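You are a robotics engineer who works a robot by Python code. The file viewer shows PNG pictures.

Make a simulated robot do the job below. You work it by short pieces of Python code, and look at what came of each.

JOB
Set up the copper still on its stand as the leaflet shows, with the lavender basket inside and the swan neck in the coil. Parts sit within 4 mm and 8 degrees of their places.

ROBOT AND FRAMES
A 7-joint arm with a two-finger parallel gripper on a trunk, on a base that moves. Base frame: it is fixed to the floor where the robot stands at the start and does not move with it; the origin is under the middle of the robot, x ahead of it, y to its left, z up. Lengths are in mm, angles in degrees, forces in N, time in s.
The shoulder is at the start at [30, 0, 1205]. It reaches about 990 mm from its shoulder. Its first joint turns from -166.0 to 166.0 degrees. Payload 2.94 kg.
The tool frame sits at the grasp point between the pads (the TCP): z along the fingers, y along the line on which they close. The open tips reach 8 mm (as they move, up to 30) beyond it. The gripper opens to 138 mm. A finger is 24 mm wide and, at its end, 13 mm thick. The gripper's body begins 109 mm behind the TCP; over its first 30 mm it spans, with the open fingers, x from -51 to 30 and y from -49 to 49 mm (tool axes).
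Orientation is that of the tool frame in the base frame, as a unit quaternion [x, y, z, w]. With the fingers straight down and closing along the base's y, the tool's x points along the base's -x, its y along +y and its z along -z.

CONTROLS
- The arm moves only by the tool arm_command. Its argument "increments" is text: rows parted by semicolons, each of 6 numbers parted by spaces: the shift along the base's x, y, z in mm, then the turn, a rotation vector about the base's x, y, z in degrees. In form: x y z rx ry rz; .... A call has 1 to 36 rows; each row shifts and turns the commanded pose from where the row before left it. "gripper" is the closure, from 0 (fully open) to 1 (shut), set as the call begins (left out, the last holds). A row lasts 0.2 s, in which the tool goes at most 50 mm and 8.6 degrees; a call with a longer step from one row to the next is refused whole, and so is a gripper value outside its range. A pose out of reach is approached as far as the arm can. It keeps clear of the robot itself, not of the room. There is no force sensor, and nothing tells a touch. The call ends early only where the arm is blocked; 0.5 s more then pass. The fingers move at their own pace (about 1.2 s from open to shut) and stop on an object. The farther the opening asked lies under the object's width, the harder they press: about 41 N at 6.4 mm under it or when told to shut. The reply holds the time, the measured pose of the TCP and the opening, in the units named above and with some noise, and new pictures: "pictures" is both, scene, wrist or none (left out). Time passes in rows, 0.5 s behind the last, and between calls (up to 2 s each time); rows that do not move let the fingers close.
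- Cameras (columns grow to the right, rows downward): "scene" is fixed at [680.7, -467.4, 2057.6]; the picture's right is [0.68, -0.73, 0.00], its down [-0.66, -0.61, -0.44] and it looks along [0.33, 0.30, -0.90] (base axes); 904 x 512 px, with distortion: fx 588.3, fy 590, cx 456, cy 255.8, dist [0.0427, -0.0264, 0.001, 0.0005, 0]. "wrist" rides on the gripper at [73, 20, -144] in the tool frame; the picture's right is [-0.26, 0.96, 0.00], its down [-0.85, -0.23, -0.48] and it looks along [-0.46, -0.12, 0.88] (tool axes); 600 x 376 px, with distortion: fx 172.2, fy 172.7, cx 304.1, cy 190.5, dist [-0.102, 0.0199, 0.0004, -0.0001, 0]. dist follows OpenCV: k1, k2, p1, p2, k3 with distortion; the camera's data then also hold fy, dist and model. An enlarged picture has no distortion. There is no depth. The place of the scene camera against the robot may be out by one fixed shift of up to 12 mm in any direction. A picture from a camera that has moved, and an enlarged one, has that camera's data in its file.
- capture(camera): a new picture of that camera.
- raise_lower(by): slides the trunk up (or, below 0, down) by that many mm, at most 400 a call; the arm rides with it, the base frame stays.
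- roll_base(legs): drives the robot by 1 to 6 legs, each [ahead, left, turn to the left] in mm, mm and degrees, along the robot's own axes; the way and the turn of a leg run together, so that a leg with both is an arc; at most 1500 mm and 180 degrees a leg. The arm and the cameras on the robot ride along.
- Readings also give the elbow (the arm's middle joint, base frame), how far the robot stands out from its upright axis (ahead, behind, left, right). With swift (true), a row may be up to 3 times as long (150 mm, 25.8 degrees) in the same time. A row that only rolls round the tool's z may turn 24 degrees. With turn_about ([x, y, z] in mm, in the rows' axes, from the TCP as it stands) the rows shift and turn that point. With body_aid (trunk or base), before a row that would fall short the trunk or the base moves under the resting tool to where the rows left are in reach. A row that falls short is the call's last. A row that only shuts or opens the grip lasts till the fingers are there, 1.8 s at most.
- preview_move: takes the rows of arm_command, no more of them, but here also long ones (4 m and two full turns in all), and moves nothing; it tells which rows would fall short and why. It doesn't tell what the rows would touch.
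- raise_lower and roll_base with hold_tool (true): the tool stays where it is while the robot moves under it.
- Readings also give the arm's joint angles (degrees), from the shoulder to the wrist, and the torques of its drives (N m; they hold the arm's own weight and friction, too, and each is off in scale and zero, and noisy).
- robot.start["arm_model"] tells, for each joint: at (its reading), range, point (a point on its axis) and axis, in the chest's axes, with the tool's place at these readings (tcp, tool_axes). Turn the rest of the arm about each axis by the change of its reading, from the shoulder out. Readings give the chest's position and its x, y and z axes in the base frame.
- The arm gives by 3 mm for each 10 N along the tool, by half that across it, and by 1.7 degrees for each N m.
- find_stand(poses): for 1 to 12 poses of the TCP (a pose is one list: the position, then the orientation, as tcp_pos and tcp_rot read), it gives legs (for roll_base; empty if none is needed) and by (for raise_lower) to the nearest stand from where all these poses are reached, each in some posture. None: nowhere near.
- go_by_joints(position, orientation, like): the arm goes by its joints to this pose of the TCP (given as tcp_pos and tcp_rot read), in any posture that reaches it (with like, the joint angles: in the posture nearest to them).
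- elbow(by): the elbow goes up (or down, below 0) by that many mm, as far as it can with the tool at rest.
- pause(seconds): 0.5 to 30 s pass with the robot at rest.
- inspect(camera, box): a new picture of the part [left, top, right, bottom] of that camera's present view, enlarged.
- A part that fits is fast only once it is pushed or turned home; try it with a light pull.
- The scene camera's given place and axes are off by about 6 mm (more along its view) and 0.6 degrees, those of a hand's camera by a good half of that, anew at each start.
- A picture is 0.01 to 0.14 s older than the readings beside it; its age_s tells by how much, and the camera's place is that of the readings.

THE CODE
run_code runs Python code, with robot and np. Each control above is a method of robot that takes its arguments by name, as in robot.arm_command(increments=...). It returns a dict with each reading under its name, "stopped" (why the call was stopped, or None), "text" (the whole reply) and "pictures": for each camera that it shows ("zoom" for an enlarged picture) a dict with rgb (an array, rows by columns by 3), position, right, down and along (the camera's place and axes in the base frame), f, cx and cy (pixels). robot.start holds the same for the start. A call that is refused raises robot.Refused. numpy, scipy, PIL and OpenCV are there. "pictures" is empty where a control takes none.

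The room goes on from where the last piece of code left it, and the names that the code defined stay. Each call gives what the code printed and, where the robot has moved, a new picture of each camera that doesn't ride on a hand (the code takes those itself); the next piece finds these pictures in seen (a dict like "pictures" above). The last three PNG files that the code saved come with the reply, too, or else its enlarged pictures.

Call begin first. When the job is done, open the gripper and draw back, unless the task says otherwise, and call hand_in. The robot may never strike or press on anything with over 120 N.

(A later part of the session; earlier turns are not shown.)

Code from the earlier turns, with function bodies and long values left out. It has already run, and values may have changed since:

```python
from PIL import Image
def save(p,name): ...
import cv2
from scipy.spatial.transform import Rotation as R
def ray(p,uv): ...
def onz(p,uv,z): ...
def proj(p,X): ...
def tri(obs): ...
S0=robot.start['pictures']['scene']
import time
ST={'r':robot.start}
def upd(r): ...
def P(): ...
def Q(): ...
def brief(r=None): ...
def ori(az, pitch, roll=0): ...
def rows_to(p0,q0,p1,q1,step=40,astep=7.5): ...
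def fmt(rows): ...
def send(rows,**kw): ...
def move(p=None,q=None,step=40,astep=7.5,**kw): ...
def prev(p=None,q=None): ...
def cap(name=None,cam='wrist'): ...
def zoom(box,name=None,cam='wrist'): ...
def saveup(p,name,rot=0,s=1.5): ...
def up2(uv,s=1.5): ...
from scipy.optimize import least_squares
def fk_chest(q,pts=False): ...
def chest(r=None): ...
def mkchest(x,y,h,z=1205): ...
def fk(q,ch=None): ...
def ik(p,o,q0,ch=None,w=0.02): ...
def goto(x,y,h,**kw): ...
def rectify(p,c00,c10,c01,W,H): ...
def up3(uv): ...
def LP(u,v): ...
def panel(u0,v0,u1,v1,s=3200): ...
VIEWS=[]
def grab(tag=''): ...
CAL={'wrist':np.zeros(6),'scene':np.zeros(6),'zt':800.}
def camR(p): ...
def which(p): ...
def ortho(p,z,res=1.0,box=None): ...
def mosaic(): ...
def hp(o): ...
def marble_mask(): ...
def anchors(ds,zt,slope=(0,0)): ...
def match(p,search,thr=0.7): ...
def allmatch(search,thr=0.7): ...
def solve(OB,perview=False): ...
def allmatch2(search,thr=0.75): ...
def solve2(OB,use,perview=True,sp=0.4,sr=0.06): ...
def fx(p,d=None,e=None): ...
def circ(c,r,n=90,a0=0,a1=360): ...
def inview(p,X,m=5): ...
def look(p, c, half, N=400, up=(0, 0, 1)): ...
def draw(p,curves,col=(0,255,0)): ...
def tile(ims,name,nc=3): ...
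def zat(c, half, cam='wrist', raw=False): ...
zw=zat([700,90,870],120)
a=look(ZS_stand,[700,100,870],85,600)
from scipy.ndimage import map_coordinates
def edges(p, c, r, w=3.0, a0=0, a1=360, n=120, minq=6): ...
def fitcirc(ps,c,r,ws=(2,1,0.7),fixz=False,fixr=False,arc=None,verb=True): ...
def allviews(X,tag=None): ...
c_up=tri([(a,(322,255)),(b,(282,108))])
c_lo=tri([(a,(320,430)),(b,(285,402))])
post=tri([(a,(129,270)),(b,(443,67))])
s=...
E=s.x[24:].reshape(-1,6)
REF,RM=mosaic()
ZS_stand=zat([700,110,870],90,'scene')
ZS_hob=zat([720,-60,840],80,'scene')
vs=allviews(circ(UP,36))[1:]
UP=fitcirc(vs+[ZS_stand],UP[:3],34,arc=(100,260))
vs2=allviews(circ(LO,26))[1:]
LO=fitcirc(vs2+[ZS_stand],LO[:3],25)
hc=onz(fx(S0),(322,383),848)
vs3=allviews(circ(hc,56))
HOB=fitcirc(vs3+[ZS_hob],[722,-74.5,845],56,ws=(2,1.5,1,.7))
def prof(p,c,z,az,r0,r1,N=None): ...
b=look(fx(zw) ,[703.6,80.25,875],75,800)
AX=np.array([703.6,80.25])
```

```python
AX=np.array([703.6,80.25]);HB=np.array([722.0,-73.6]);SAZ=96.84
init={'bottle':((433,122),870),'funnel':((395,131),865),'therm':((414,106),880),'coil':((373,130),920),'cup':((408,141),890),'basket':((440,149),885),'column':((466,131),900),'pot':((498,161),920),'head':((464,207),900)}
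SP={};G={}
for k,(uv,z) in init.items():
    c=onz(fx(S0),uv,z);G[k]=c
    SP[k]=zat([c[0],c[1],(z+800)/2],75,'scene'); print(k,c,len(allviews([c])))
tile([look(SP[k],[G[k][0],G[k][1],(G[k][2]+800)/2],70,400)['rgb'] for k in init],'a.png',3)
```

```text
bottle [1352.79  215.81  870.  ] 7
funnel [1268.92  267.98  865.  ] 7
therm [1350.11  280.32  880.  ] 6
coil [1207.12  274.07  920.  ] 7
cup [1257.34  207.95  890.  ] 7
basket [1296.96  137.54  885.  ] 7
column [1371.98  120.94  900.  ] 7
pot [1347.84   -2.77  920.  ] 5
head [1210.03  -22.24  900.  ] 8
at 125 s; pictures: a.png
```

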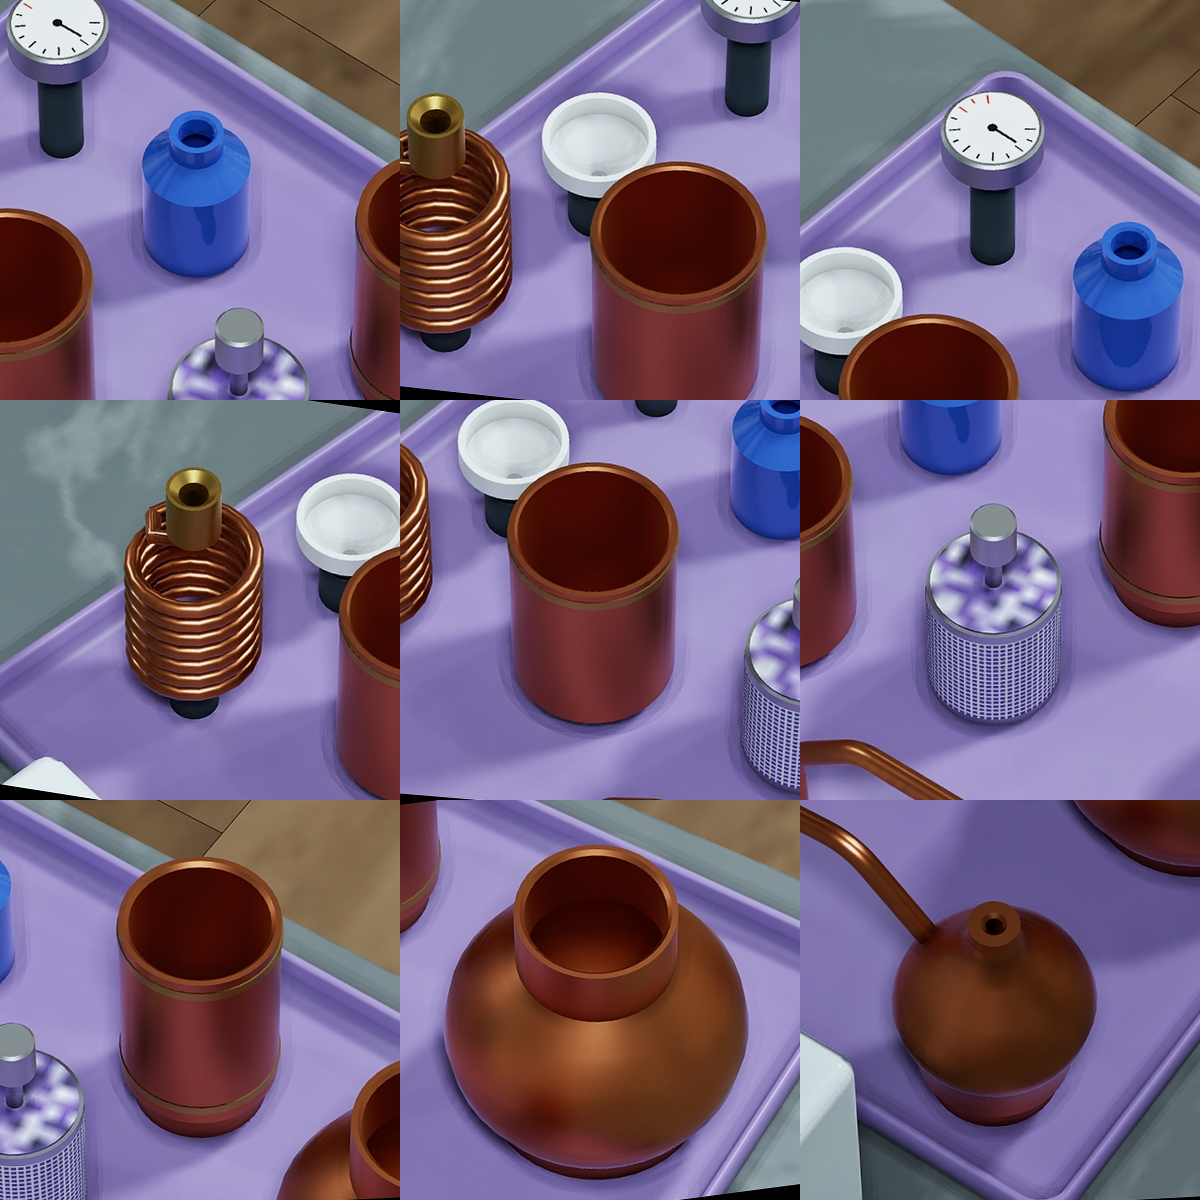

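```python
LK={k:look(SP[k],[G[k][0],G[k][1],(G[k][2]+800)/2],70,400) for k in init}
top={'bottle':((195,132),27),'funnel':((199,134),56),'therm':((192,129),50),'coil':((193,91),27),'cup':((193,130),85),'basket':((193,122),23),'column':((200,122),81),'pot':((196,109),81),'head':((194,124),26)}
def score(ps,c,r):
    t=0
    for p in ps:
        if 'g' not in p:
            im=cv2.GaussianBlur(np.asarray(p['rgb']).astype(np.float32),(0,0),1.2);p['g']=np.sqrt(np.linalg.norm(cv2.Sobel(im,-1,1,0),axis=2)**2+np.linalg.norm(cv2.Sobel(im,-1,0,1),axis=2)**2)
        uv=proj(p,circ(c,r,60));t+=np.minimum(map_coordinates(p['g'],[uv[:,1],uv[:,0]],order=1),250).mean()
    return t
TOP={};ims=[]
for k,(uv,rp) in top.items():
    vs_=[z for v in VIEWS[:7] for z in v['fz'] if inview(z,circ(G[k],20))]
    best=[]
    for z in np.arange(830,950,0.5):
        c=onz(LK[k],uv,z);r_=rp*np.linalg.norm(c-LK[k]['position'])/LK[k]['f'];best.append((score(vs_,c,r_),z,r_))
    _,z,r_=max(best);c=onz(LK[k],uv,z);print(k,len(vs_),c,r_)
    TOP[k]=fitcirc(vs_+[SP[k]],c,r_,ws=(1.2,.8,.7),arc=(80,280))
    ims+=[draw(look(p,TOP[k][:3],max(22,r_*1.4),160),[circ(TOP[k],TOP[k][3])]) for p in ([SP[k]]+vs_+vs_)[:7]]
tile(ims,'a.png',7)
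```

```text
bottle 8 [1358.5   223.84  860.5 ] 9.36612322139126
circle [1358.27  223.21  861.66    9.54] n 535 med 0.16
funnel 7 [1279.89  281.94  847.  ] 19.594231437629727
circle [1279.48  281.77  845.85   20.24] n 962 med 0.22
therm 5 [1354.43  289.04  867.  ] 17.338443729860927
circle [1354.34  288.59  867.87   16.71] n 642 med 0.19
coil 7 [1205.38  275.43  920.5 ] 9.152175206737283
circle [1205.49  275.5   922.29    9.1 ] n 761 med 0.28
cup 8 [1256.47  210.36  883.5 ] 29.157289605552087
circle [1256.13  210.14  884.72   29.16] n 565 med 0.2
basket 7 [1292.77  136.52  893.  ] 7.818711533576284
circle [1292.79  136.72  894.49    6.95] n 886 med 0.23
column 7 [1370.88  119.78  896.  ] 27.650422587463595
circle [1371.1   120.36  897.4    27.35] n 630 med 0.26
pot 5 [1347.42   -1.61  914.  ] 27.490084895167996
circle [1347.95   -1.12  912.06   28.02] n 680 med 0.24
head 7 [1207.55  -21.89  904.  ] 8.791479046469481
circle [1207.44  -21.72  904.31    8.94] n 851 med 0.27
at 125 s; pictures: a.png
```

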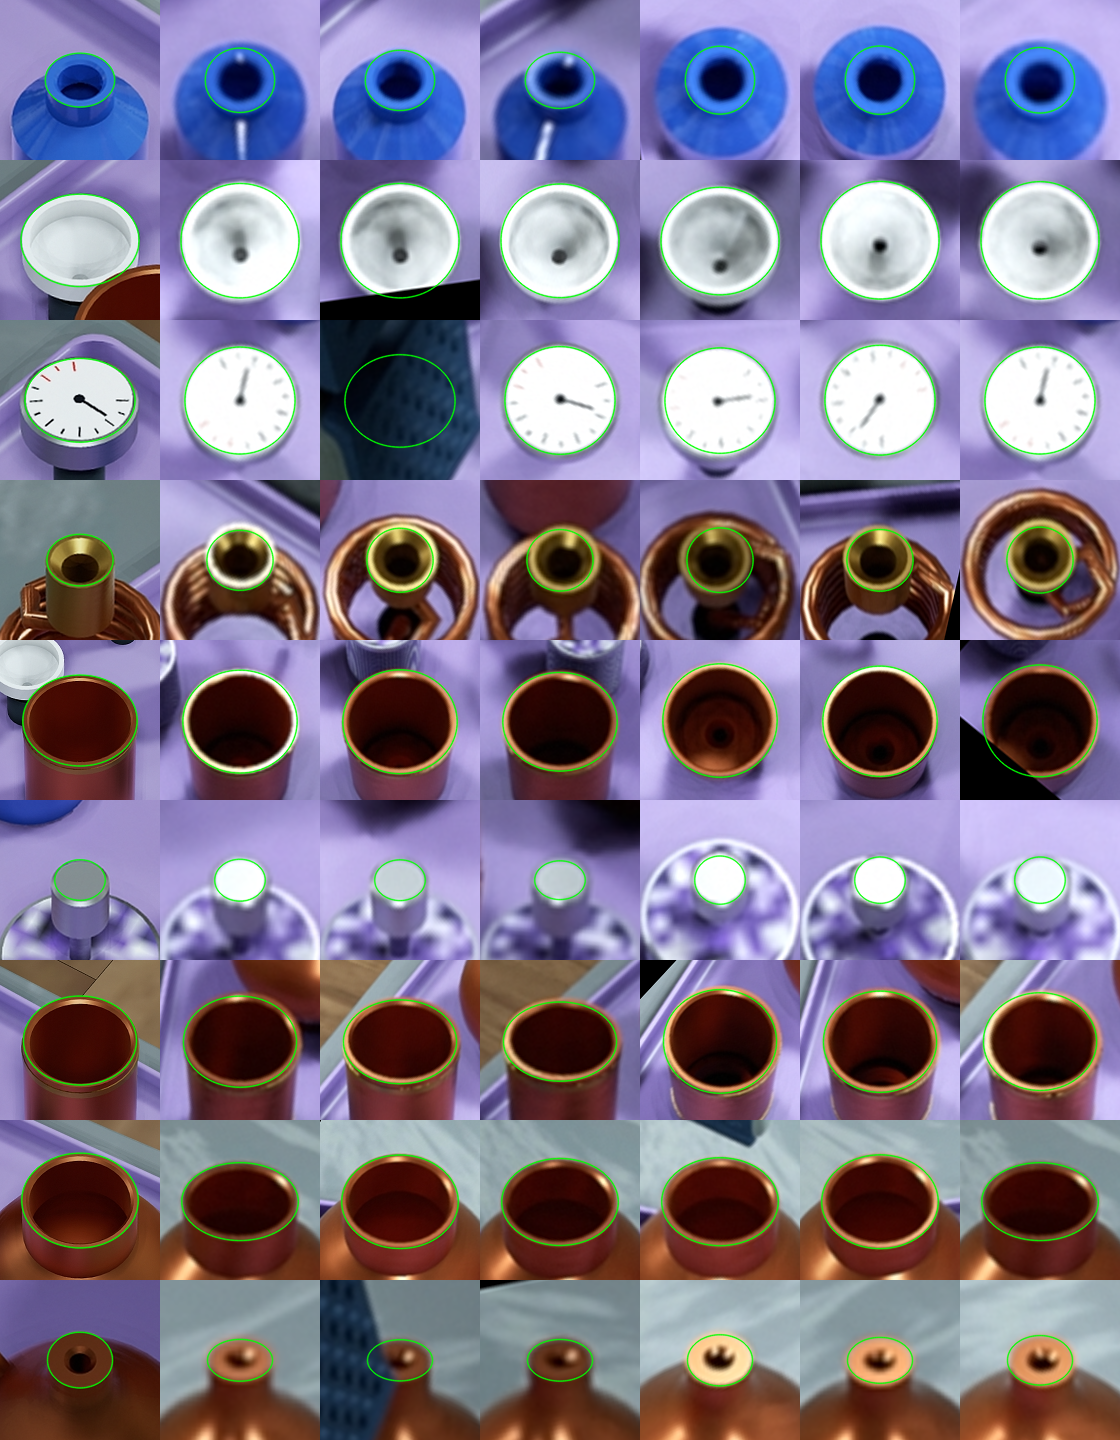

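```python
move([700,300,1080],ori(-98,60,180)); move([760,110,1100],ori(-98,33,180)); send([np.zeros(6)]); brief()
def toolplane(p,plane='yz',off=0,res=0.4,u=(-110,110),v=(-170,50)):
    # picture laid on a plane of the tool frame, with a 10 mm grid
    us,vs_=np.meshgrid(np.arange(u[0],u[1],res),np.arange(v[0],v[1],res))
    L=np.stack([np.full_like(us,off),us,vs_],-1) if plane=='yz' else np.stack([us,np.full_like(us,off),vs_],-1)
    X=Q().apply(L.reshape(-1,3))+P(); uv=proj(p,X).reshape(us.shape+(2,)).astype(np.float32)
    im=cv2.remap(np.asarray(p['rgb']),uv[...,0],uv[...,1],cv2.INTER_CUBIC); ov=im.copy()
    for a in range(-300,301,10):
        c=(255,0,0) if a==0 else ((255,255,0) if a%50==0 else (255,255,255))
        cv2.line(ov,(int((a-u[0])/res),0),(int((a-u[0])/res),im.shape[0]),c,1);cv2.line(ov,(0,int((a-v[0])/res)),(im.shape[1],int((a-v[0])/res)),c,1)
    return cv2.addWeighted(im,.7,ov,.3,0)
def grip(g,n=2):
    return send([np.zeros(6)]*n,gripper=float(g))
ims=[];GW=[]
for g in [0,0.3,0.5,0.65,0.8,0.9]:
    r=grip(g,4); print(g,r['width']); GW.append((g,r['width']))
    z=zat(P()+Q().apply([0,0,-55]),125,'scene'); ims.append(toolplane(z,'yz',-12,0.45,(-105,105),(-140,40)))
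tile(ims,'a.png',3)
saveup(cap(),'b.png',180)
```

```text
t 128.2 stop None tcp [759.5, 108.4, 1102.9] rot [0.664, 0.575, -0.36, 0.313] w 137.7 
  q [34.2, 26.8, 30.8, 121.8, 32.5, -27.9, -36.0] base [798.6, 764.4, -83.1] chest z 1205.7 elbow [728.0, 562.3, 1513.7] 
  tau [0.73, -15.05, 1.92, -8.02, -0.44, -1.07, -0.01]
0 137.7
0.3 96.0
0.5 69.0
0.65 48.3
0.8 28.1
0.9 13.9
at 136 s; pictures: scene, a.png, b.png
```

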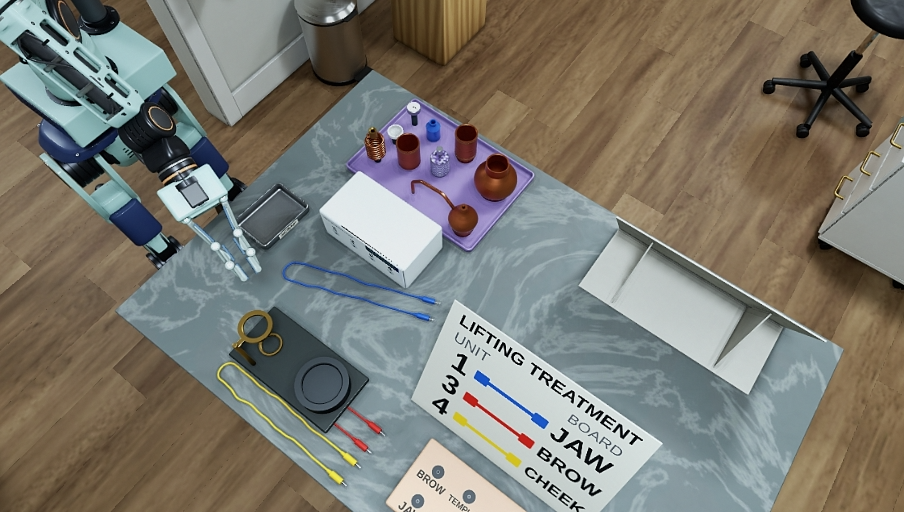

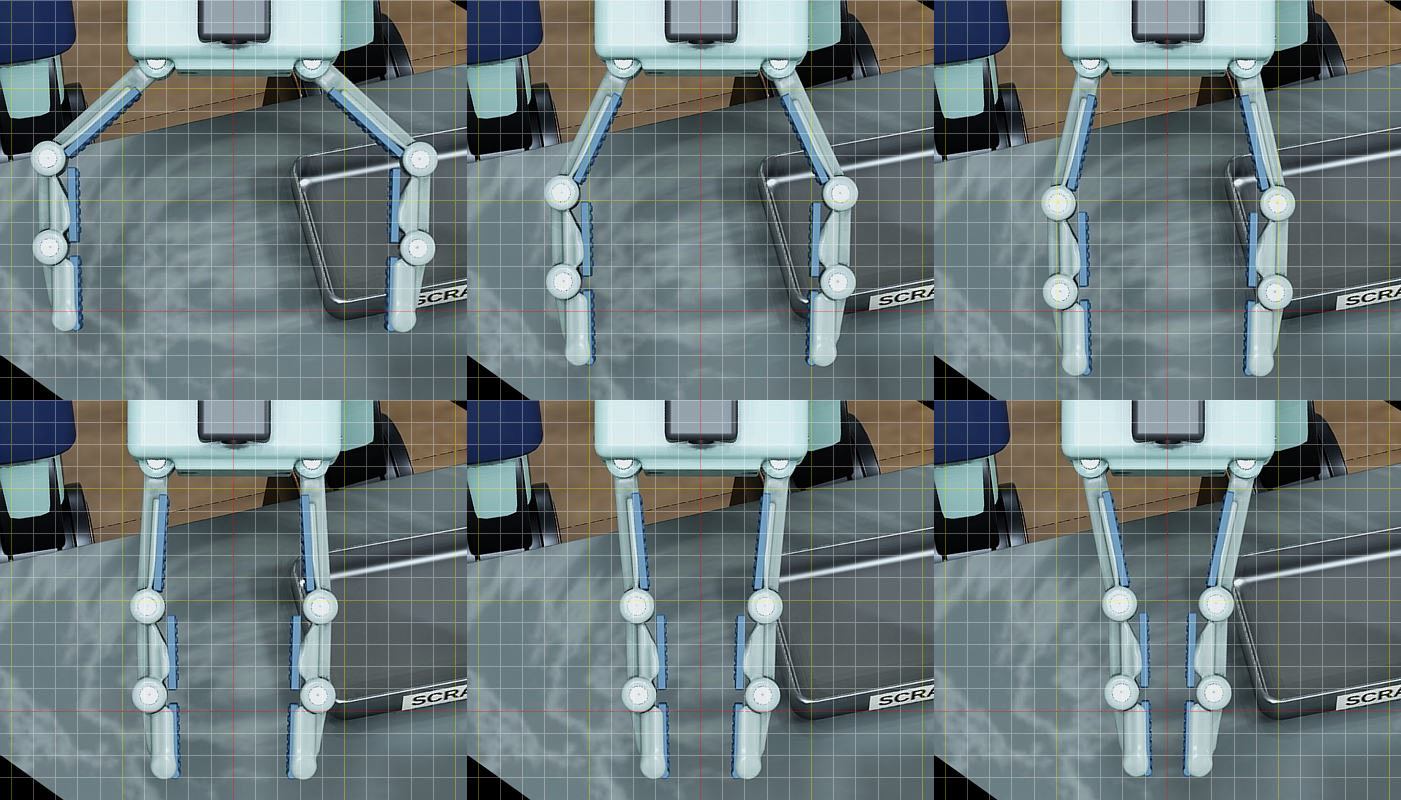

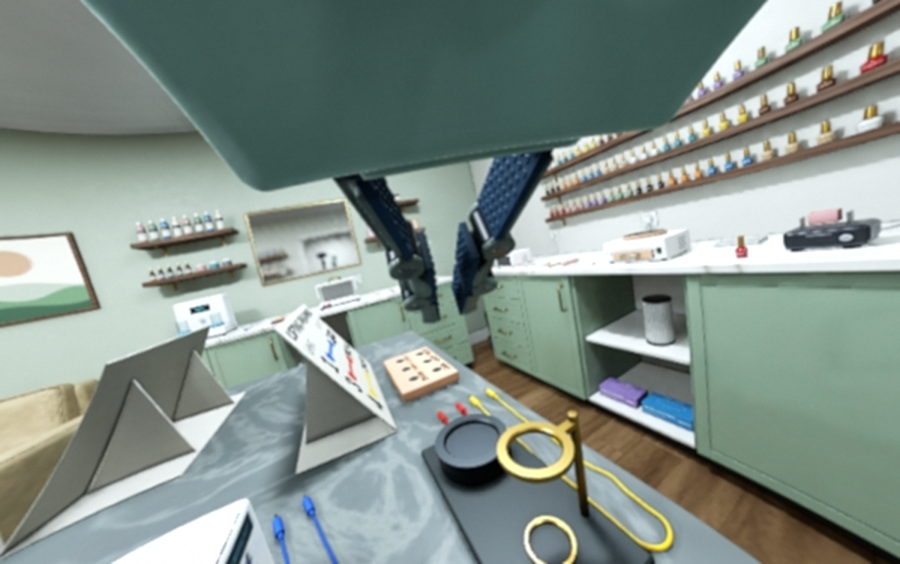

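```python
grip(0.65,2)
move([760,110,1100],ori(-98,33,270)); send([np.zeros(6)]); brief()
z=zat(P()+Q().apply([10,0,-130]),190,'scene'); a=toolplane(z,'xz',0,0.4,(-110,130),(-330,40))
move([760,110,1100],ori(-98,33,340)); send([np.zeros(6)]); brief()
z=zat(P()+Q().apply([10,0,-130]),190,'scene'); b=toolplane(z,'yz',50,0.4,(-110,130),(-330,40))
tile([a,b],'a.png',2)
```

```text
t 140.1 stop None tcp [759.9, 111.2, 1100.2] rot [0.877, -0.06, -0.035, 0.475] w 48.0 
  q [55.6, 38.8, 58.2, 122.4, 42.4, -38.8, 30.9] base [798.6, 764.4, -83.2] chest z 1205.4 elbow [639.4, 557.1, 1473.3] 
  tau [0.67, -14.49, 4.16, -7.23, -0.74, -0.66, -0.1]
t 143.0 stop None tcp [759.7, 110.1, 1097.7] rot [0.682, -0.556, 0.244, 0.409] w 48.0 
  q [65.8, 57.1, 76.8, 122.2, 46.3, -53.1, 80.7] base [798.6, 764.4, -83.2] chest z 1204.3 elbow [555.2, 549.4, 1394.9] 
  tau [0.74, -14.87, 6.11, -5.41, -1.02, -0.24, -0.12]
at 143 s; pictures: scene, a.png
```

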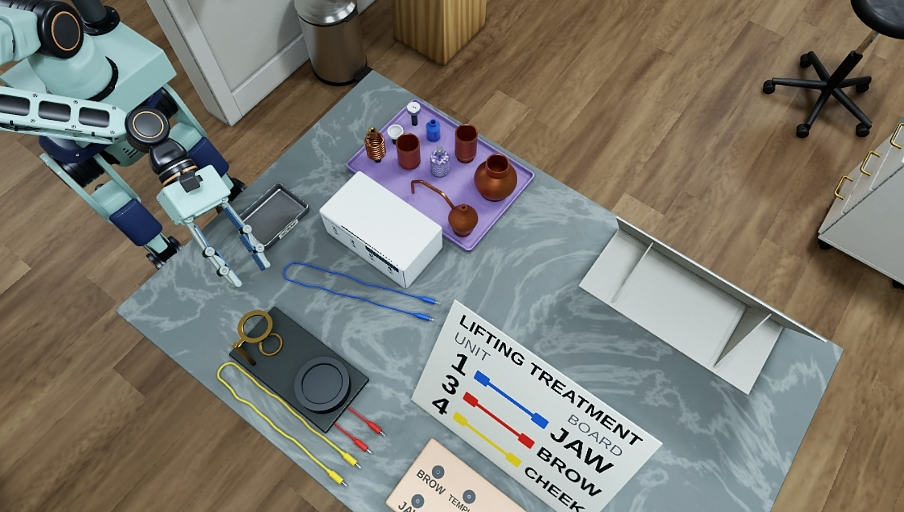

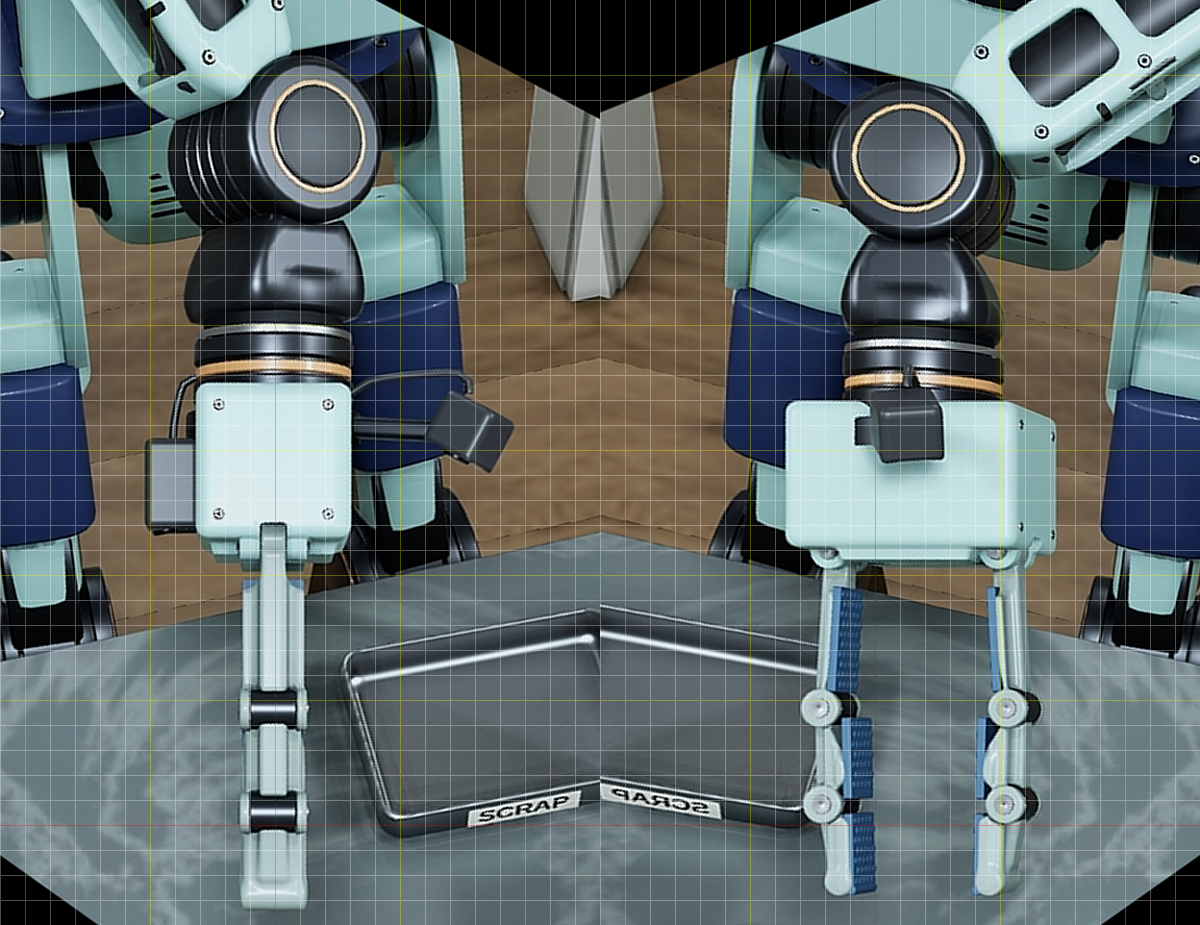

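```python
move([760,110,1100],ori(-98,33,270)); move([760,160,1100],ori(-98,60,180)); move([800,300,1050],ori(-98,70,180)); brief()
def reloc(boxes=([60,0,320,163],[290,0,550,163]),verb=True,extra=()):
    full=cap(); ps=[full]+[zoom(b) for b in boxes]+list(extra); OBs=[]
    for k,p in enumerate(ps):
        for i,d in match(p,5,0.78): OBs.append((i,d,0.6 if k==0 else 1.))
    if len(OBs)<12:
        if verb: print('reloc: too few',len(OBs))
        return np.zeros(6),P(),Q()
    pf=fx(full);M=camR(pf);o=pf['position'];A=anchors(CAL['scene'],CAL['zt'])[[b[0] for b in OBs]];D=np.array([b[1] for b in OBs]);Wt=np.array([b[2] for b in OBs])
    def f(e):
        v=D@(R.from_rotvec(np.radians(e[3:])).as_matrix()@M).T;X=o+e[:3]+v*((CAL['zt']-o[2]-e[2])/v[:,2])[:,None]
        return np.r_[((X-A)[:,:2]*Wt[:,None]).ravel(),e[:3]/0.7*.5,e[3:]/0.07*.5]
    s=least_squares(f,np.zeros(6),loss='soft_l1',f_scale=0.4);e=s.x
    dR=R.from_rotvec(np.radians(e[3:]));tcp=o+e[:3]+dR.apply(P()-o)
    if verb: print('reloc n',len(OBs),'med %.2f'%np.median(np.abs(s.fun)),'dtcp',tcp-P(),'drot',e[3:])
    return e,tcp,dR*Q()
def test(rows):
    r=send(rows); e,t,q=reloc(verb=False); print('read',P(),'true',t,'diff',t-P(),'rot',(q*ori(-98,70,180).inv()).as_rotvec(degrees=True),'chest',r['chest position'])
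e=reloc()
for i in range(3): test([np.zeros(6)])
print('x+1')
for i in range(4): test([np.r_[1,0,0,0,0,0]])
print('z-2')
for i in range(4): test([np.r_[0,0,-2,0,0,0]])
print('z-10 in 5 rows')
for i in range(4): test([np.r_[0,0,-2,0,0,0]]*5)
```

```text
t 150.0 stop None tcp [798.5, 301.6, 1051.4] rot [0.741, 0.647, -0.133, 0.117] w 48.0 
  q [-28.9, 11.5, -36.1, 131.1, 10.9, 19.6, -0.6] base [798.6, 764.4, -83.2] chest z 1204.6 elbow [842.2, 647.8, 1550.9] 
  tau [1.01, -9.93, -0.46, -8.39, 0.03, -0.54, -0.12]
reloc n 172 med 0.15 dtcp [-0.09 -0.94  0.1 ] drot [0.   0.02 0.11]
read [ 798.3  301.6 1051.5] true [ 797.09  301.77 1049.75] diff [-1.21  0.17 -1.75] rot [-0.11  0.11  0.19] chest [795.9, 766.4, 1204.6]
read [ 798.4  301.3 1051.5] true [ 797.25  301.27 1049.71] diff [-1.15 -0.03 -1.79] rot [-0.07  0.11  0.19] chest [796.0, 766.3, 1204.6]
read [ 798.4  301.2 1051.5] true [ 797.19  301.39 1049.73] diff [-1.21  0.19 -1.77] rot [-0.11  0.1   0.19] chest [796.0, 766.3, 1204.6]
x+1
read [ 799.5  299.4 1052.5] true [ 800.39  299.11 1051.97] diff [ 0.89 -0.29 -0.53] rot [-0.14  0.    0.2 ] chest [796.0, 766.2, 1204.6]
read [ 801.3  300.6 1049.7] true [ 802.03  299.52 1048.54] diff [ 0.73 -1.08 -1.16] rot [-0.18  0.03  0.22] chest [796.1, 766.2, 1204.6]
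read [ 802.5  299.8 1050. ] true [ 802.37  299.77 1049.99] diff [-0.13 -0.03 -0.01] rot [-0.16  0.04  0.27] chest [796.0, 766.3, 1204.6]
read [ 805.9  299.6 1049.2] true [ 806.14  299.54 1048.96] diff [ 0.24 -0.06 -0.24] rot [-0.14  0.01  0.11] chest [796.1, 766.3, 1204.6]
z-2
read [ 805.   298.9 1046.8] true [ 804.97  298.12 1046.21] diff [-0.03 -0.78 -0.59] rot [-0.17  0.03  0.16] chest [796.0, 766.1, 1204.6]
read [ 803.5  300.  1047.3] true [ 802.76  299.79 1046.42] diff [-0.74 -0.21 -0.88] rot [-0.17  0.05  0.1 ] chest [796.0, 766.3, 1204.6]
read [ 804.9  300.  1043.4] true [ 804.3   300.78 1042.89] diff [-0.6   0.78 -0.51] rot [-0.04 -0.03  0.28] chest [796.0, 766.2, 1204.6]
read [ 804.6  300.6 1041.3] true [ 804.86  300.19 1040.52] diff [ 0.26 -0.41 -0.78] rot [-0.14  0.01  0.13] chest [796.0, 766.2, 1204.6]
z-10 in 5 rows
read [ 803.4  300.7 1031.2] true [ 804.3   300.6  1030.34] diff [ 0.9  -0.1  -0.86] rot [-0.11 -0.11  0.17] chest [795.9, 766.2, 1204.6]
read [ 801.8  298.8 1021.6] true [ 801.62  298.18 1021.53] diff [-0.18 -0.62 -0.07] rot [-0.02 -0.12  0.21] chest [795.9, 766.2, 1204.6]
read [ 802.6  300.8 1011.1] true [ 802.63  300.75 1009.7 ] diff [ 0.03 -0.05 -1.4 ] rot [-0.17 -0.19  0.09] chest [795.9, 766.3, 1204.6]
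read [ 803.9  298.6 1001.2] true [ 803.13  299.18 1001.93] diff [-0.77  0.58  0.73] rot [-0.2  -0.15  0.11] chest [796.0, 766.2, 1204.6]
at 160 s; pictures: scene, 332_zoom.png, 335_zoom.png, 336_zoom.png
```

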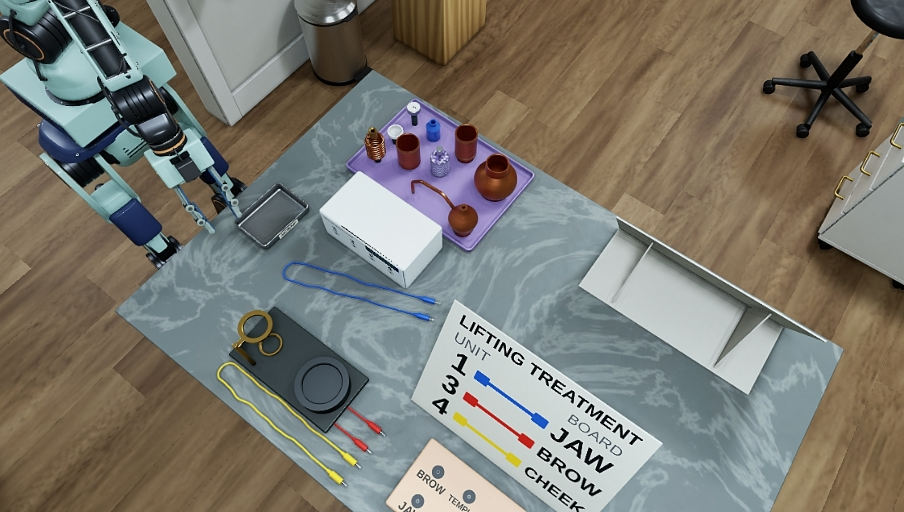

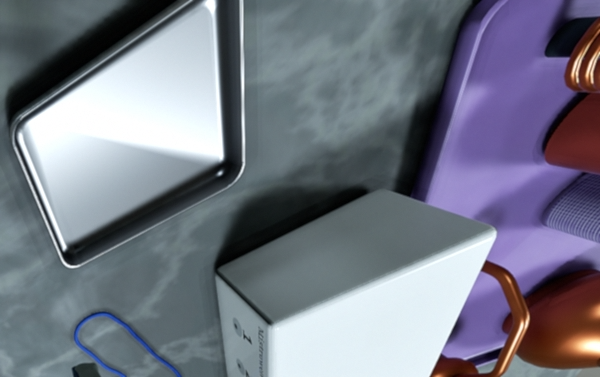

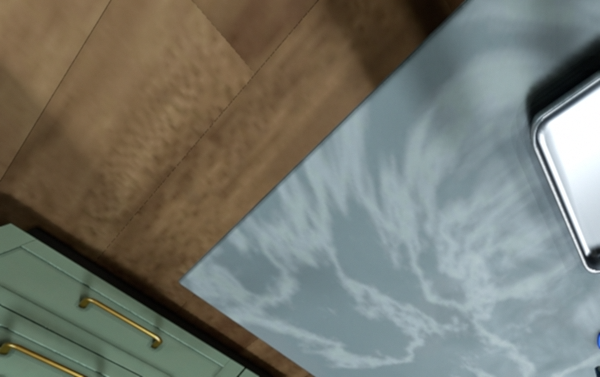

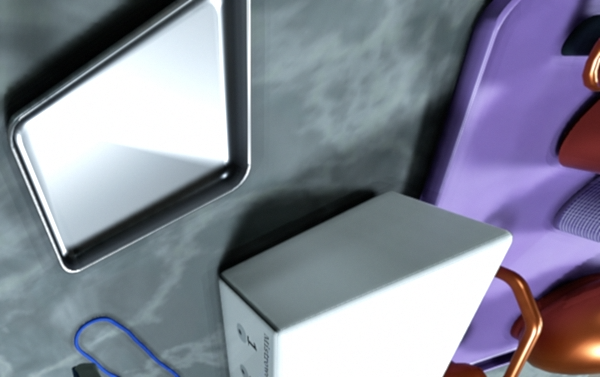

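```python
t0=time.time()
def test(rows):
    r=send(rows); e,t,q=reloc(verb=False); print('read',P(),'true',t,'diff',t-P(),'rot',(q*ori(-98,70,180).inv()).as_rotvec(degrees=True))
test([np.zeros(6)]*3)
for d in (0.05,0.2,0.45,0.8):
    print('x',d)
    for i in range(3): test([np.r_[d,0,0,0,0,0]])
print('many tiny rows z')
for i in range(3): test([np.r_[0,0,0.2,0,0,0]]*15)
print(time.time()-t0)
Image.new('RGB',(8,8)).save('a.png')
```

```text
read [ 803.8  298.6 1001.5] true [ 802.94  299.13 1002.33] diff [-0.86  0.53  0.83] rot [-0.37 -0.14  0.11]
x 0.05
read [ 803.8  298.7 1001.5] true [ 802.97  299.25 1002.35] diff [-0.83  0.55  0.85] rot [-0.37 -0.13  0.11]
read [ 803.8  298.6 1001.5] true [ 802.96  299.11 1002.32] diff [-0.84  0.51  0.82] rot [-0.36 -0.14  0.11]
read [ 804.   300.2 1000.4] true [ 803.5   299.83 1000.21] diff [-0.5  -0.37 -0.19] rot [-0.36 -0.1   0.17]
x 0.2
read [ 804.   300.1 1000.4] true [ 803.45  299.67 1000.25] diff [-0.55 -0.43 -0.15] rot [-0.36 -0.11  0.18]
read [ 804.1  300.1 1000.5] true [ 803.54  299.66 1000.35] diff [-0.56 -0.44 -0.15] rot [-0.36 -0.11  0.18]
read [ 804.3  298.7 1000.6] true [803.47 298.05 999.17] diff [-0.83 -0.65 -1.43] rot [-0.37 -0.09  0.19]
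x 0.45
read [ 804.8  299.1 1000.8] true [ 804.52  298.9  1000.55] diff [-0.28 -0.2  -0.25] rot [-0.32 -0.12  0.19]
read [ 804.7  299.1 1000.8] true [ 804.47  299.01 1000.62] diff [-0.23 -0.09 -0.18] rot [-0.33 -0.12  0.19]
read [ 804.8  299.1 1000.9] true [ 804.61  298.97 1000.76] diff [-0.19 -0.13 -0.14] rot [-0.32 -0.12  0.19]
x 0.8
read [ 806.3  300.5 1000.6] true [806.74 301.03 999.48] diff [ 0.44  0.53 -1.12] rot [-0.33 -0.13  0.21]
read [807.7 299.1 999.8] true [807.53 298.7  998.06] diff [-0.17 -0.4  -1.74] rot [-0.31 -0.1   0.27]
read [807.5 299.  999.7] true [807.37 298.7  997.95] diff [-0.13 -0.3  -1.75] rot [-0.33 -0.1   0.26]
many tiny rows z
read [ 808.3  299.8 1004. ] true [ 806.88  299.88 1002.58] diff [-1.42  0.08 -1.42] rot [-0.29 -0.12  0.3 ]
read [ 808.8  299.3 1006.8] true [ 808.13  298.96 1005.55] diff [-0.67 -0.34 -1.25] rot [-0.33 -0.11  0.14]
read [ 808.5  298.  1010.9] true [ 807.99  298.58 1009.78] diff [-0.51  0.58 -1.12] rot [-0.3  -0.11  0.17]
56.06087613105774
at 175 s; pictures: scene, a.png
```

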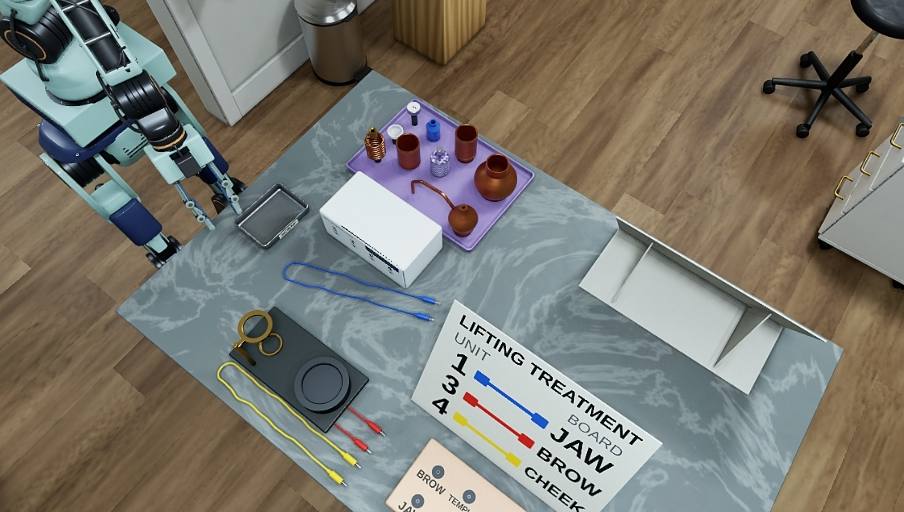

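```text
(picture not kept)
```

```python
EST={'p':P(),'q':Q(),'n':1}
def resync(): EST.update(p=P(),q=Q(),n=1)
def send(rows,free=True,**kw):
    kw.setdefault('pictures','none')
    for i in range(0,len(rows),36):
        ch=rows[i:i+36]
        r=upd(robot.arm_command(increments=fmt(ch),**kw))
        for w in ch: EST['p']=EST['p']+w[:3]; EST['q']=R.from_rotvec(np.radians(w[3:]))*EST['q']
        err=P()-EST['p']; er=(Q()*EST['q'].inv()).as_rotvec(degrees=True)
        if r['stopped'] or 'short' in r['text']:
            print('STOPPED',r['stopped'],'|',r['text'][-400:]); resync(); raise RuntimeError('stopped')
        ST['err']=err
        if free and np.abs(np.sum(ch,0)).max()>1:
            if np.linalg.norm(err)>5: print('big err',err,er)
            EST['n']=min(EST['n']+1,7); EST['p']=EST['p']+err/EST['n']; EST['q']=R.from_rotvec(np.radians(er/min(EST['n'],3)))*EST['q']
    return r
def rows_to(p0,q0,p1,q1,step=40,astep=7.5,ease=True):
    dp=np.array(p1,float)-p0; rv=(q1*q0.inv()).as_rotvec(degrees=True)
    n=int(max(1,np.ceil(np.linalg.norm(dp)/step),np.ceil(np.linalg.norm(rv)/astep)))
    w=np.ones(n)
    if ease and n>=3: w=np.r_[0.35,0.7,np.ones(n-2),0.65,0.3]
    w=w/w.sum()
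    return [np.r_[dp*a,rv*a] for a in w]
def move(p=None,q=None,step=35,astep=7,settle=1,ease=True,**kw):
    p=EST['p'] if p is None else p; q=EST['q'] if q is None else q
    return send(rows_to(EST['p'],EST['q'],p,q,step,astep,ease)+[np.zeros(6)]*settle,**kw)
def prevpath(wps):
    p,q=EST['p'],EST['q'];rows=[]
    for a,b in wps:
        rows+=rows_to(p,q,a,b,120,25,False);p,q=np.array(a,float),b
    return robot.preview_move(increments=fmt(rows))['text']
def gw(w,n=3): return send([np.zeros(6)]*n,gripper=float(np.clip(1-w/138.,0,1)))
_goto=goto
def goto(x,y,h,**kw):
    r=_goto(x,y,h,**kw); upd(robot.pause(seconds=0.5)); resync(); return r
Sf=fx(S0)
zb=zat([1060,130,850],230,'scene'); lb=look(zb,[1060,130,850],210,600)
v=VIEWS[1]['ff']; l2=look(v,[1060,130,850],230,600)
zp=zat([705,80,810],120); l3=look(fx(zw),[700,120,810],90,600)
tile([lb['rgb'],l2['rgb'],l3['rgb'],look(ZS_stand,[700,100,870],85,600)['rgb']],'a.png',2)
```

```text
at 175 s; pictures: a.png
```

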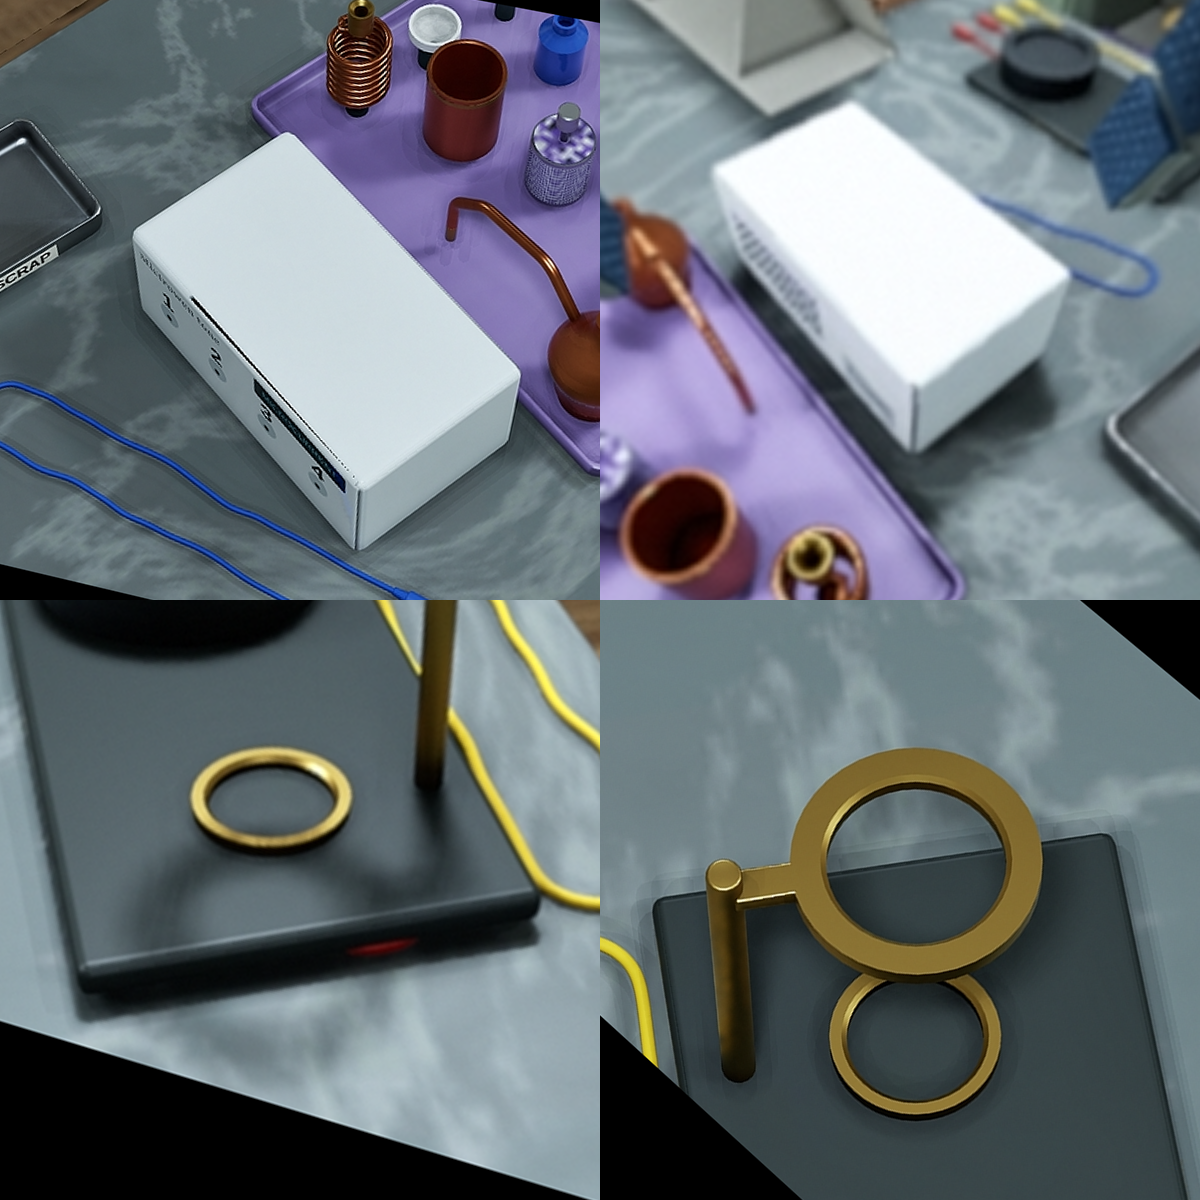

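```python
for a_,b_ in [((289,132),(316,385)),((133,235),(470,273)),((360,487),(255,102)),((519,372),(113,170))]: print(tri([(lb,a_),(l2,b_)]))
l4=look(ZS_stand,[700,100,870],85,600)
print('post foot',tri([(l3,(430,180)),(l4,(138,466))]))
print('plate c',tri([(l3,(82,365)),(l4,(510,237))]))
UX=np.array([np.cos(np.radians(6.84)),np.sin(np.radians(6.84)),0]);UY=np.array([-UX[1],UX[0],0]);UZ=np.array([0,0,1.])
POST=AX-52*UX[:2]
def sd_box(X,c,h,az=6.84):
    L=R.from_euler('z',-az,degrees=True).apply(X-np.array(c,float));d=np.abs(L)-np.array(h,float)
    return np.linalg.norm(np.maximum(d,0),axis=1)+np.minimum(d.max(1),0)
def sd_cyl(X,c,r,z0,z1,ri=0):
    rr=np.hypot(X[:,0]-c[0],X[:,1]-c[1]);a=np.maximum(rr-r,ri-rr) if ri else rr-r;b=np.maximum(z0-X[:,2],X[:,2]-z1)
    return np.hypot(np.maximum(a,0),np.maximum(b,0))+np.minimum(np.maximum(a,b),0)
# parts: stacks of (radius, z from top, z to) below the top
SH={'bottle':[(9.5,0,-10),(14,-10,-14),(18.5,-14,-59)],'funnel':[(20,0,-12),(13,-12,-20),(5,-20,-40)],'therm':[(18,0,-12),(2,-12,-62)],
 'coil':[(9,0,-25),(25,-24,-96),(3,-96,-118)],'cup':[(29.5,0,-82)],'basket':[(8,0,-15),(3,-15,-33),(23.5,-33,-92)],'column':[(28,0,-94)],
 'pot':[(28,0,-22),(35,-22,-26),(42,-26,-33),(48,-33,-42),(53,-42,-95),(42,-95,-109)],'head':[(9,0,-12),(18,-12,-22),(28,-22,-32),(35.5,-32,-72),(28,-72,-101)]}
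POS={k:TOP[k][:3].copy() for k in TOP}
def obst(X,skip=()):
    d={'table':sd_box(X,[1035,-210,400],[452,678,398.7]),'box':sd_box(X,[1053,116,850],[72,132,55],6.8),'scrap':sd_box(X,[915,335,812],[78,62,14],2),
       'board':sd_box(X,[935,-415,930],[110,215,135]),'easel':sd_box(X,[1400,-510,930],[105,215,135]),
       'tray':sd_box(X,[1292,125,801],[143,200,2]),'trayrim':np.maximum(sd_box(X,[1292,125,805],[143,200,8]),-sd_box(X,[1292,125,805],[131,188,50])),
       'plate':sd_box(X,[712,0,806],[70,142,9]),'hob':sd_cyl(X,HB,56,810,846.3,41),'post':sd_cyl(X,POST,5,810,945),'ring':np.minimum(sd_cyl(X,AX,34,930.5,935.7,23.7),sd_box(X,[*(AX-42*UX[:2]),933],[10,5,3])),'lowring':sd_cyl(X,AX,25,810,819.7,19.5)}
    for k in POS:
        if k not in skip: d[k]=np.min([sd_cyl(X,POS[k],r,POS[k][2]+b,POS[k][2]+a) for r,a,b in SH[k]],0)
    for k,h,r in [('funnel',825,11),('coil',825,9),('therm',856,8)]: d['holder_'+k]=sd_cyl(X,TOP[k],r,800,h)
    if 'head' not in skip and 'neck' in ST: d['neck']=np.min(np.linalg.norm(X[:,None]-ST['neck'][None],axis=2),1)-4
    return {k:v for k,v in d.items() if k not in skip}
def boxpts(x,y,z,s=5):
    g=[np.linspace(a,b,max(2,int(np.ceil((b-a)/s))+1)) for a,b in (x,y,z)];G_=np.stack(np.meshgrid(*g,indexing='ij'),-1)
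    m=np.ones(G_.shape[:3],bool);m[1:-1,1:-1,1:-1]=False;return G_[m]
def tipz(w): return -34.5+np.sqrt(64.5**2-(w/2+15.3-35)**2)
def handpts(w):
    t=tipz(w);o={}
    f=[boxpts((-12.5,12.5),(w/2,w/2+13),(t-16,t),3),boxpts((-12.5,12.5),(w/2,w/2+17),(t-31,t-16),3),boxpts((-14,14),(w/2+1.5,w/2+23),(t-86,t-31),4)]
    for s in np.linspace(0,1,12):
        y=(w/2+15)*(1-s)+35*s;z=(t-77)*(1-s)-111*s;f.append(boxpts((-12.5,12.5),(y-9,y+5),(z-2,z+2),6))
    f=np.vstack(f);o['fing']=np.vstack([f,f*[1,-1,1]])
    o['body']=np.vstack([boxpts((-31,31),(-49,49),(-177,-109),7),boxpts((-51,-31),(-16,16),(-154,-118),7)])
    o['cam']=boxpts((31,96),(5,35),(-180,-141),7)
    a=np.linspace(0,6.28,20);o['wrist']=np.vstack([np.stack([r*np.cos(a),r*np.sin(a),np.full(20,z)],1) for z,r in [(-185,35),(-200,35),(-215,37),(-230,37),(-245,45),(-260,52),(-275,55),(-290,52),(-305,40)]])
    return o
def clear(p,q,w,skip=(),n=5,verb=True):
    out=[]
    for nm,L in handpts(w).items():
        for k,d in obst(q.apply(L)+p,skip).items(): out.append((round(float(d.min()),1),nm,k))
    out.sort()
    if verb: print(out[:n])
    return out
def tcp_for(g,q,zt=13,xt=0): return np.array(g,float)-q.apply([xt,0,zt])
for th in (45,50,55):
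    q=ori(-83,th,180);g=[*POS['bottle'][:2],830];print(th);clear(tcp_for(g,q),q,58);clear(tcp_for(g,q),q,37,['bottle'])
    q=ori(-135,th,180);clear(tcp_for([*AX,842],q),q,52);clear(tcp_for([*AX,855],q),q,37)
```

```text
(array([1109.11,  221.47,  906.01]), [0.4279790879998818, 0.4279790879998621])
(array([974.22, 207.63, 904.15]), [0.5933512020605267, 0.5933512020603898])
(array([999.42, -34.02, 906.04]), [1.1178478961125768, 1.11784789611225])
(array([1134.38,  -20.8 ,  904.36]), [0.1371741254141753, 0.13717412541420576])
post foot (array([651.8 ,  74.15, 816.05]), [0.0467918337330514, 0.04679183373303967])
plate c (array([764.81, 144.82, 814.26]), [0.031342495804727866, 0.03134249580497185])
45
[(6.6, 'fing', 'tray'), (7.9, 'fing', 'trayrim'), (9.3, 'fing', 'therm'), (10.5, 'fing', 'bottle'), (10.9, 'fing', 'table')]
[(0.5, 'fing', 'therm'), (6.1, 'fing', 'tray'), (10.4, 'fing', 'table'), (14.1, 'fing', 'holder_therm'), (17.0, 'fing', 'trayrim')]
[(2.0, 'fing', 'lowring'), (6.4, 'fing', 'plate'), (15.3, 'fing', 'post'), (22.7, 'fing', 'table'), (32.0, 'fing', 'ring')]
[(14.4, 'fing', 'lowring'), (15.0, 'fing', 'post'), (19.1, 'fing', 'plate'), (19.4, 'fing', 'ring'), (35.4, 'fing', 'table')]
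50
[(6.5, 'fing', 'tray'), (8.7, 'fing', 'trayrim'), (10.5, 'fing', 'bottle'), (10.8, 'fing', 'table'), (11.7, 'fing', 'therm')]
[(3.9, 'fing', 'therm'), (6.0, 'fing', 'tray'), (10.3, 'fing', 'table'), (18.0, 'fing', 'trayrim'), (18.2, 'fing', 'holder_therm')]
[(1.8, 'fing', 'lowring'), (6.2, 'fing', 'plate'), (15.6, 'fing', 'post'), (22.5, 'fing', 'table'), (25.0, 'fing', 'ring')]
[(14.3, 'fing', 'lowring'), (14.6, 'fing', 'ring'), (15.4, 'fing', 'post'), (19.0, 'fing', 'plate'), (35.3, 'fing', 'table')]
55
[(6.5, 'fing', 'tray'), (9.6, 'fing', 'trayrim'), (10.5, 'fing', 'bottle'), (10.8, 'fing', 'table'), (15.0, 'fing', 'therm')]
[(5.9, 'fing', 'tray'), (7.9, 'fing', 'therm'), (10.2, 'fing', 'table'), (18.0, 'fing', 'trayrim'), (22.4, 'fing', 'holder_therm')]
[(1.8, 'fing', 'lowring'), (6.2, 'fing', 'plate'), (16.1, 'fing', 'post'), (18.3, 'fing', 'ring'), (22.5, 'fing', 'table')]
[(9.8, 'fing', 'ring'), (14.2, 'fing', 'lowring'), (15.9, 'fing', 'post'), (18.9, 'fing', 'plate'), (35.2, 'fing', 'table')]
at 175 s; pictures: none, as the robot has not moved
```

```python
import inspect as _insp
_obst0=obst
def obst(X,skip=()):
    d=_obst0(X,skip)
    if 'box' in d: d['box']=sd_box(X,[1054.3,93.5,850],[69,123,56],6)
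    if 'plate' in d: d['plate']=sd_box(X,[712,0,806],[70,142,9.7])
    return d
move([850,280,1120],ori(-90,60,180))
r=goto(950,790,-75); brief()
qb=ori(-83,52,180); gb=np.array([*POS['bottle'][:2],834]); pb=tcp_for(gb,qb,16)
pre=pb+[0,0,130]
print(prevpath([(pre+[0,0,100],qb),(pre,qb),(pb,qb)]))
gw(58)
move(pre+[0,0,100],qb); move(pre,qb,settle=2); brief()
e,t,q=reloc()
saveup(cap(),'a.png',180)
```

```text
t 179.8 stop None tcp [1074.0, 319.3, 1120.0] rot [0.634, 0.731, -0.167, 0.19] w 48.0 
  q [-46.4, 1.7, -44.7, 130.4, -10.1, 19.7, 17.6] base [951.2, 792.1, -75.0] chest z 1204.9 elbow [977.3, 724.0, 1563.3] 
  tau [0.65, -7.48, 0.14, -9.04, -0.1, -0.71, -0.07]
every row is in reach
t 185.2 stop None tcp [1355.8, 231.4, 977.6] rot [0.628, 0.707, -0.218, 0.243] w 58.2 
  q [-56.6, 50.5, -36.0, 95.9, 0.7, 11.6, 46.3] base [951.2, 792.1, -75.0] chest z 1204.9 elbow [1231.8, 649.4, 1414.3] 
  tau [0.68, -20.46, -3.56, -7.12, -0.17, -0.73, -0.06]
reloc: too few 0
at 185 s; pictures: scene, a.png
```

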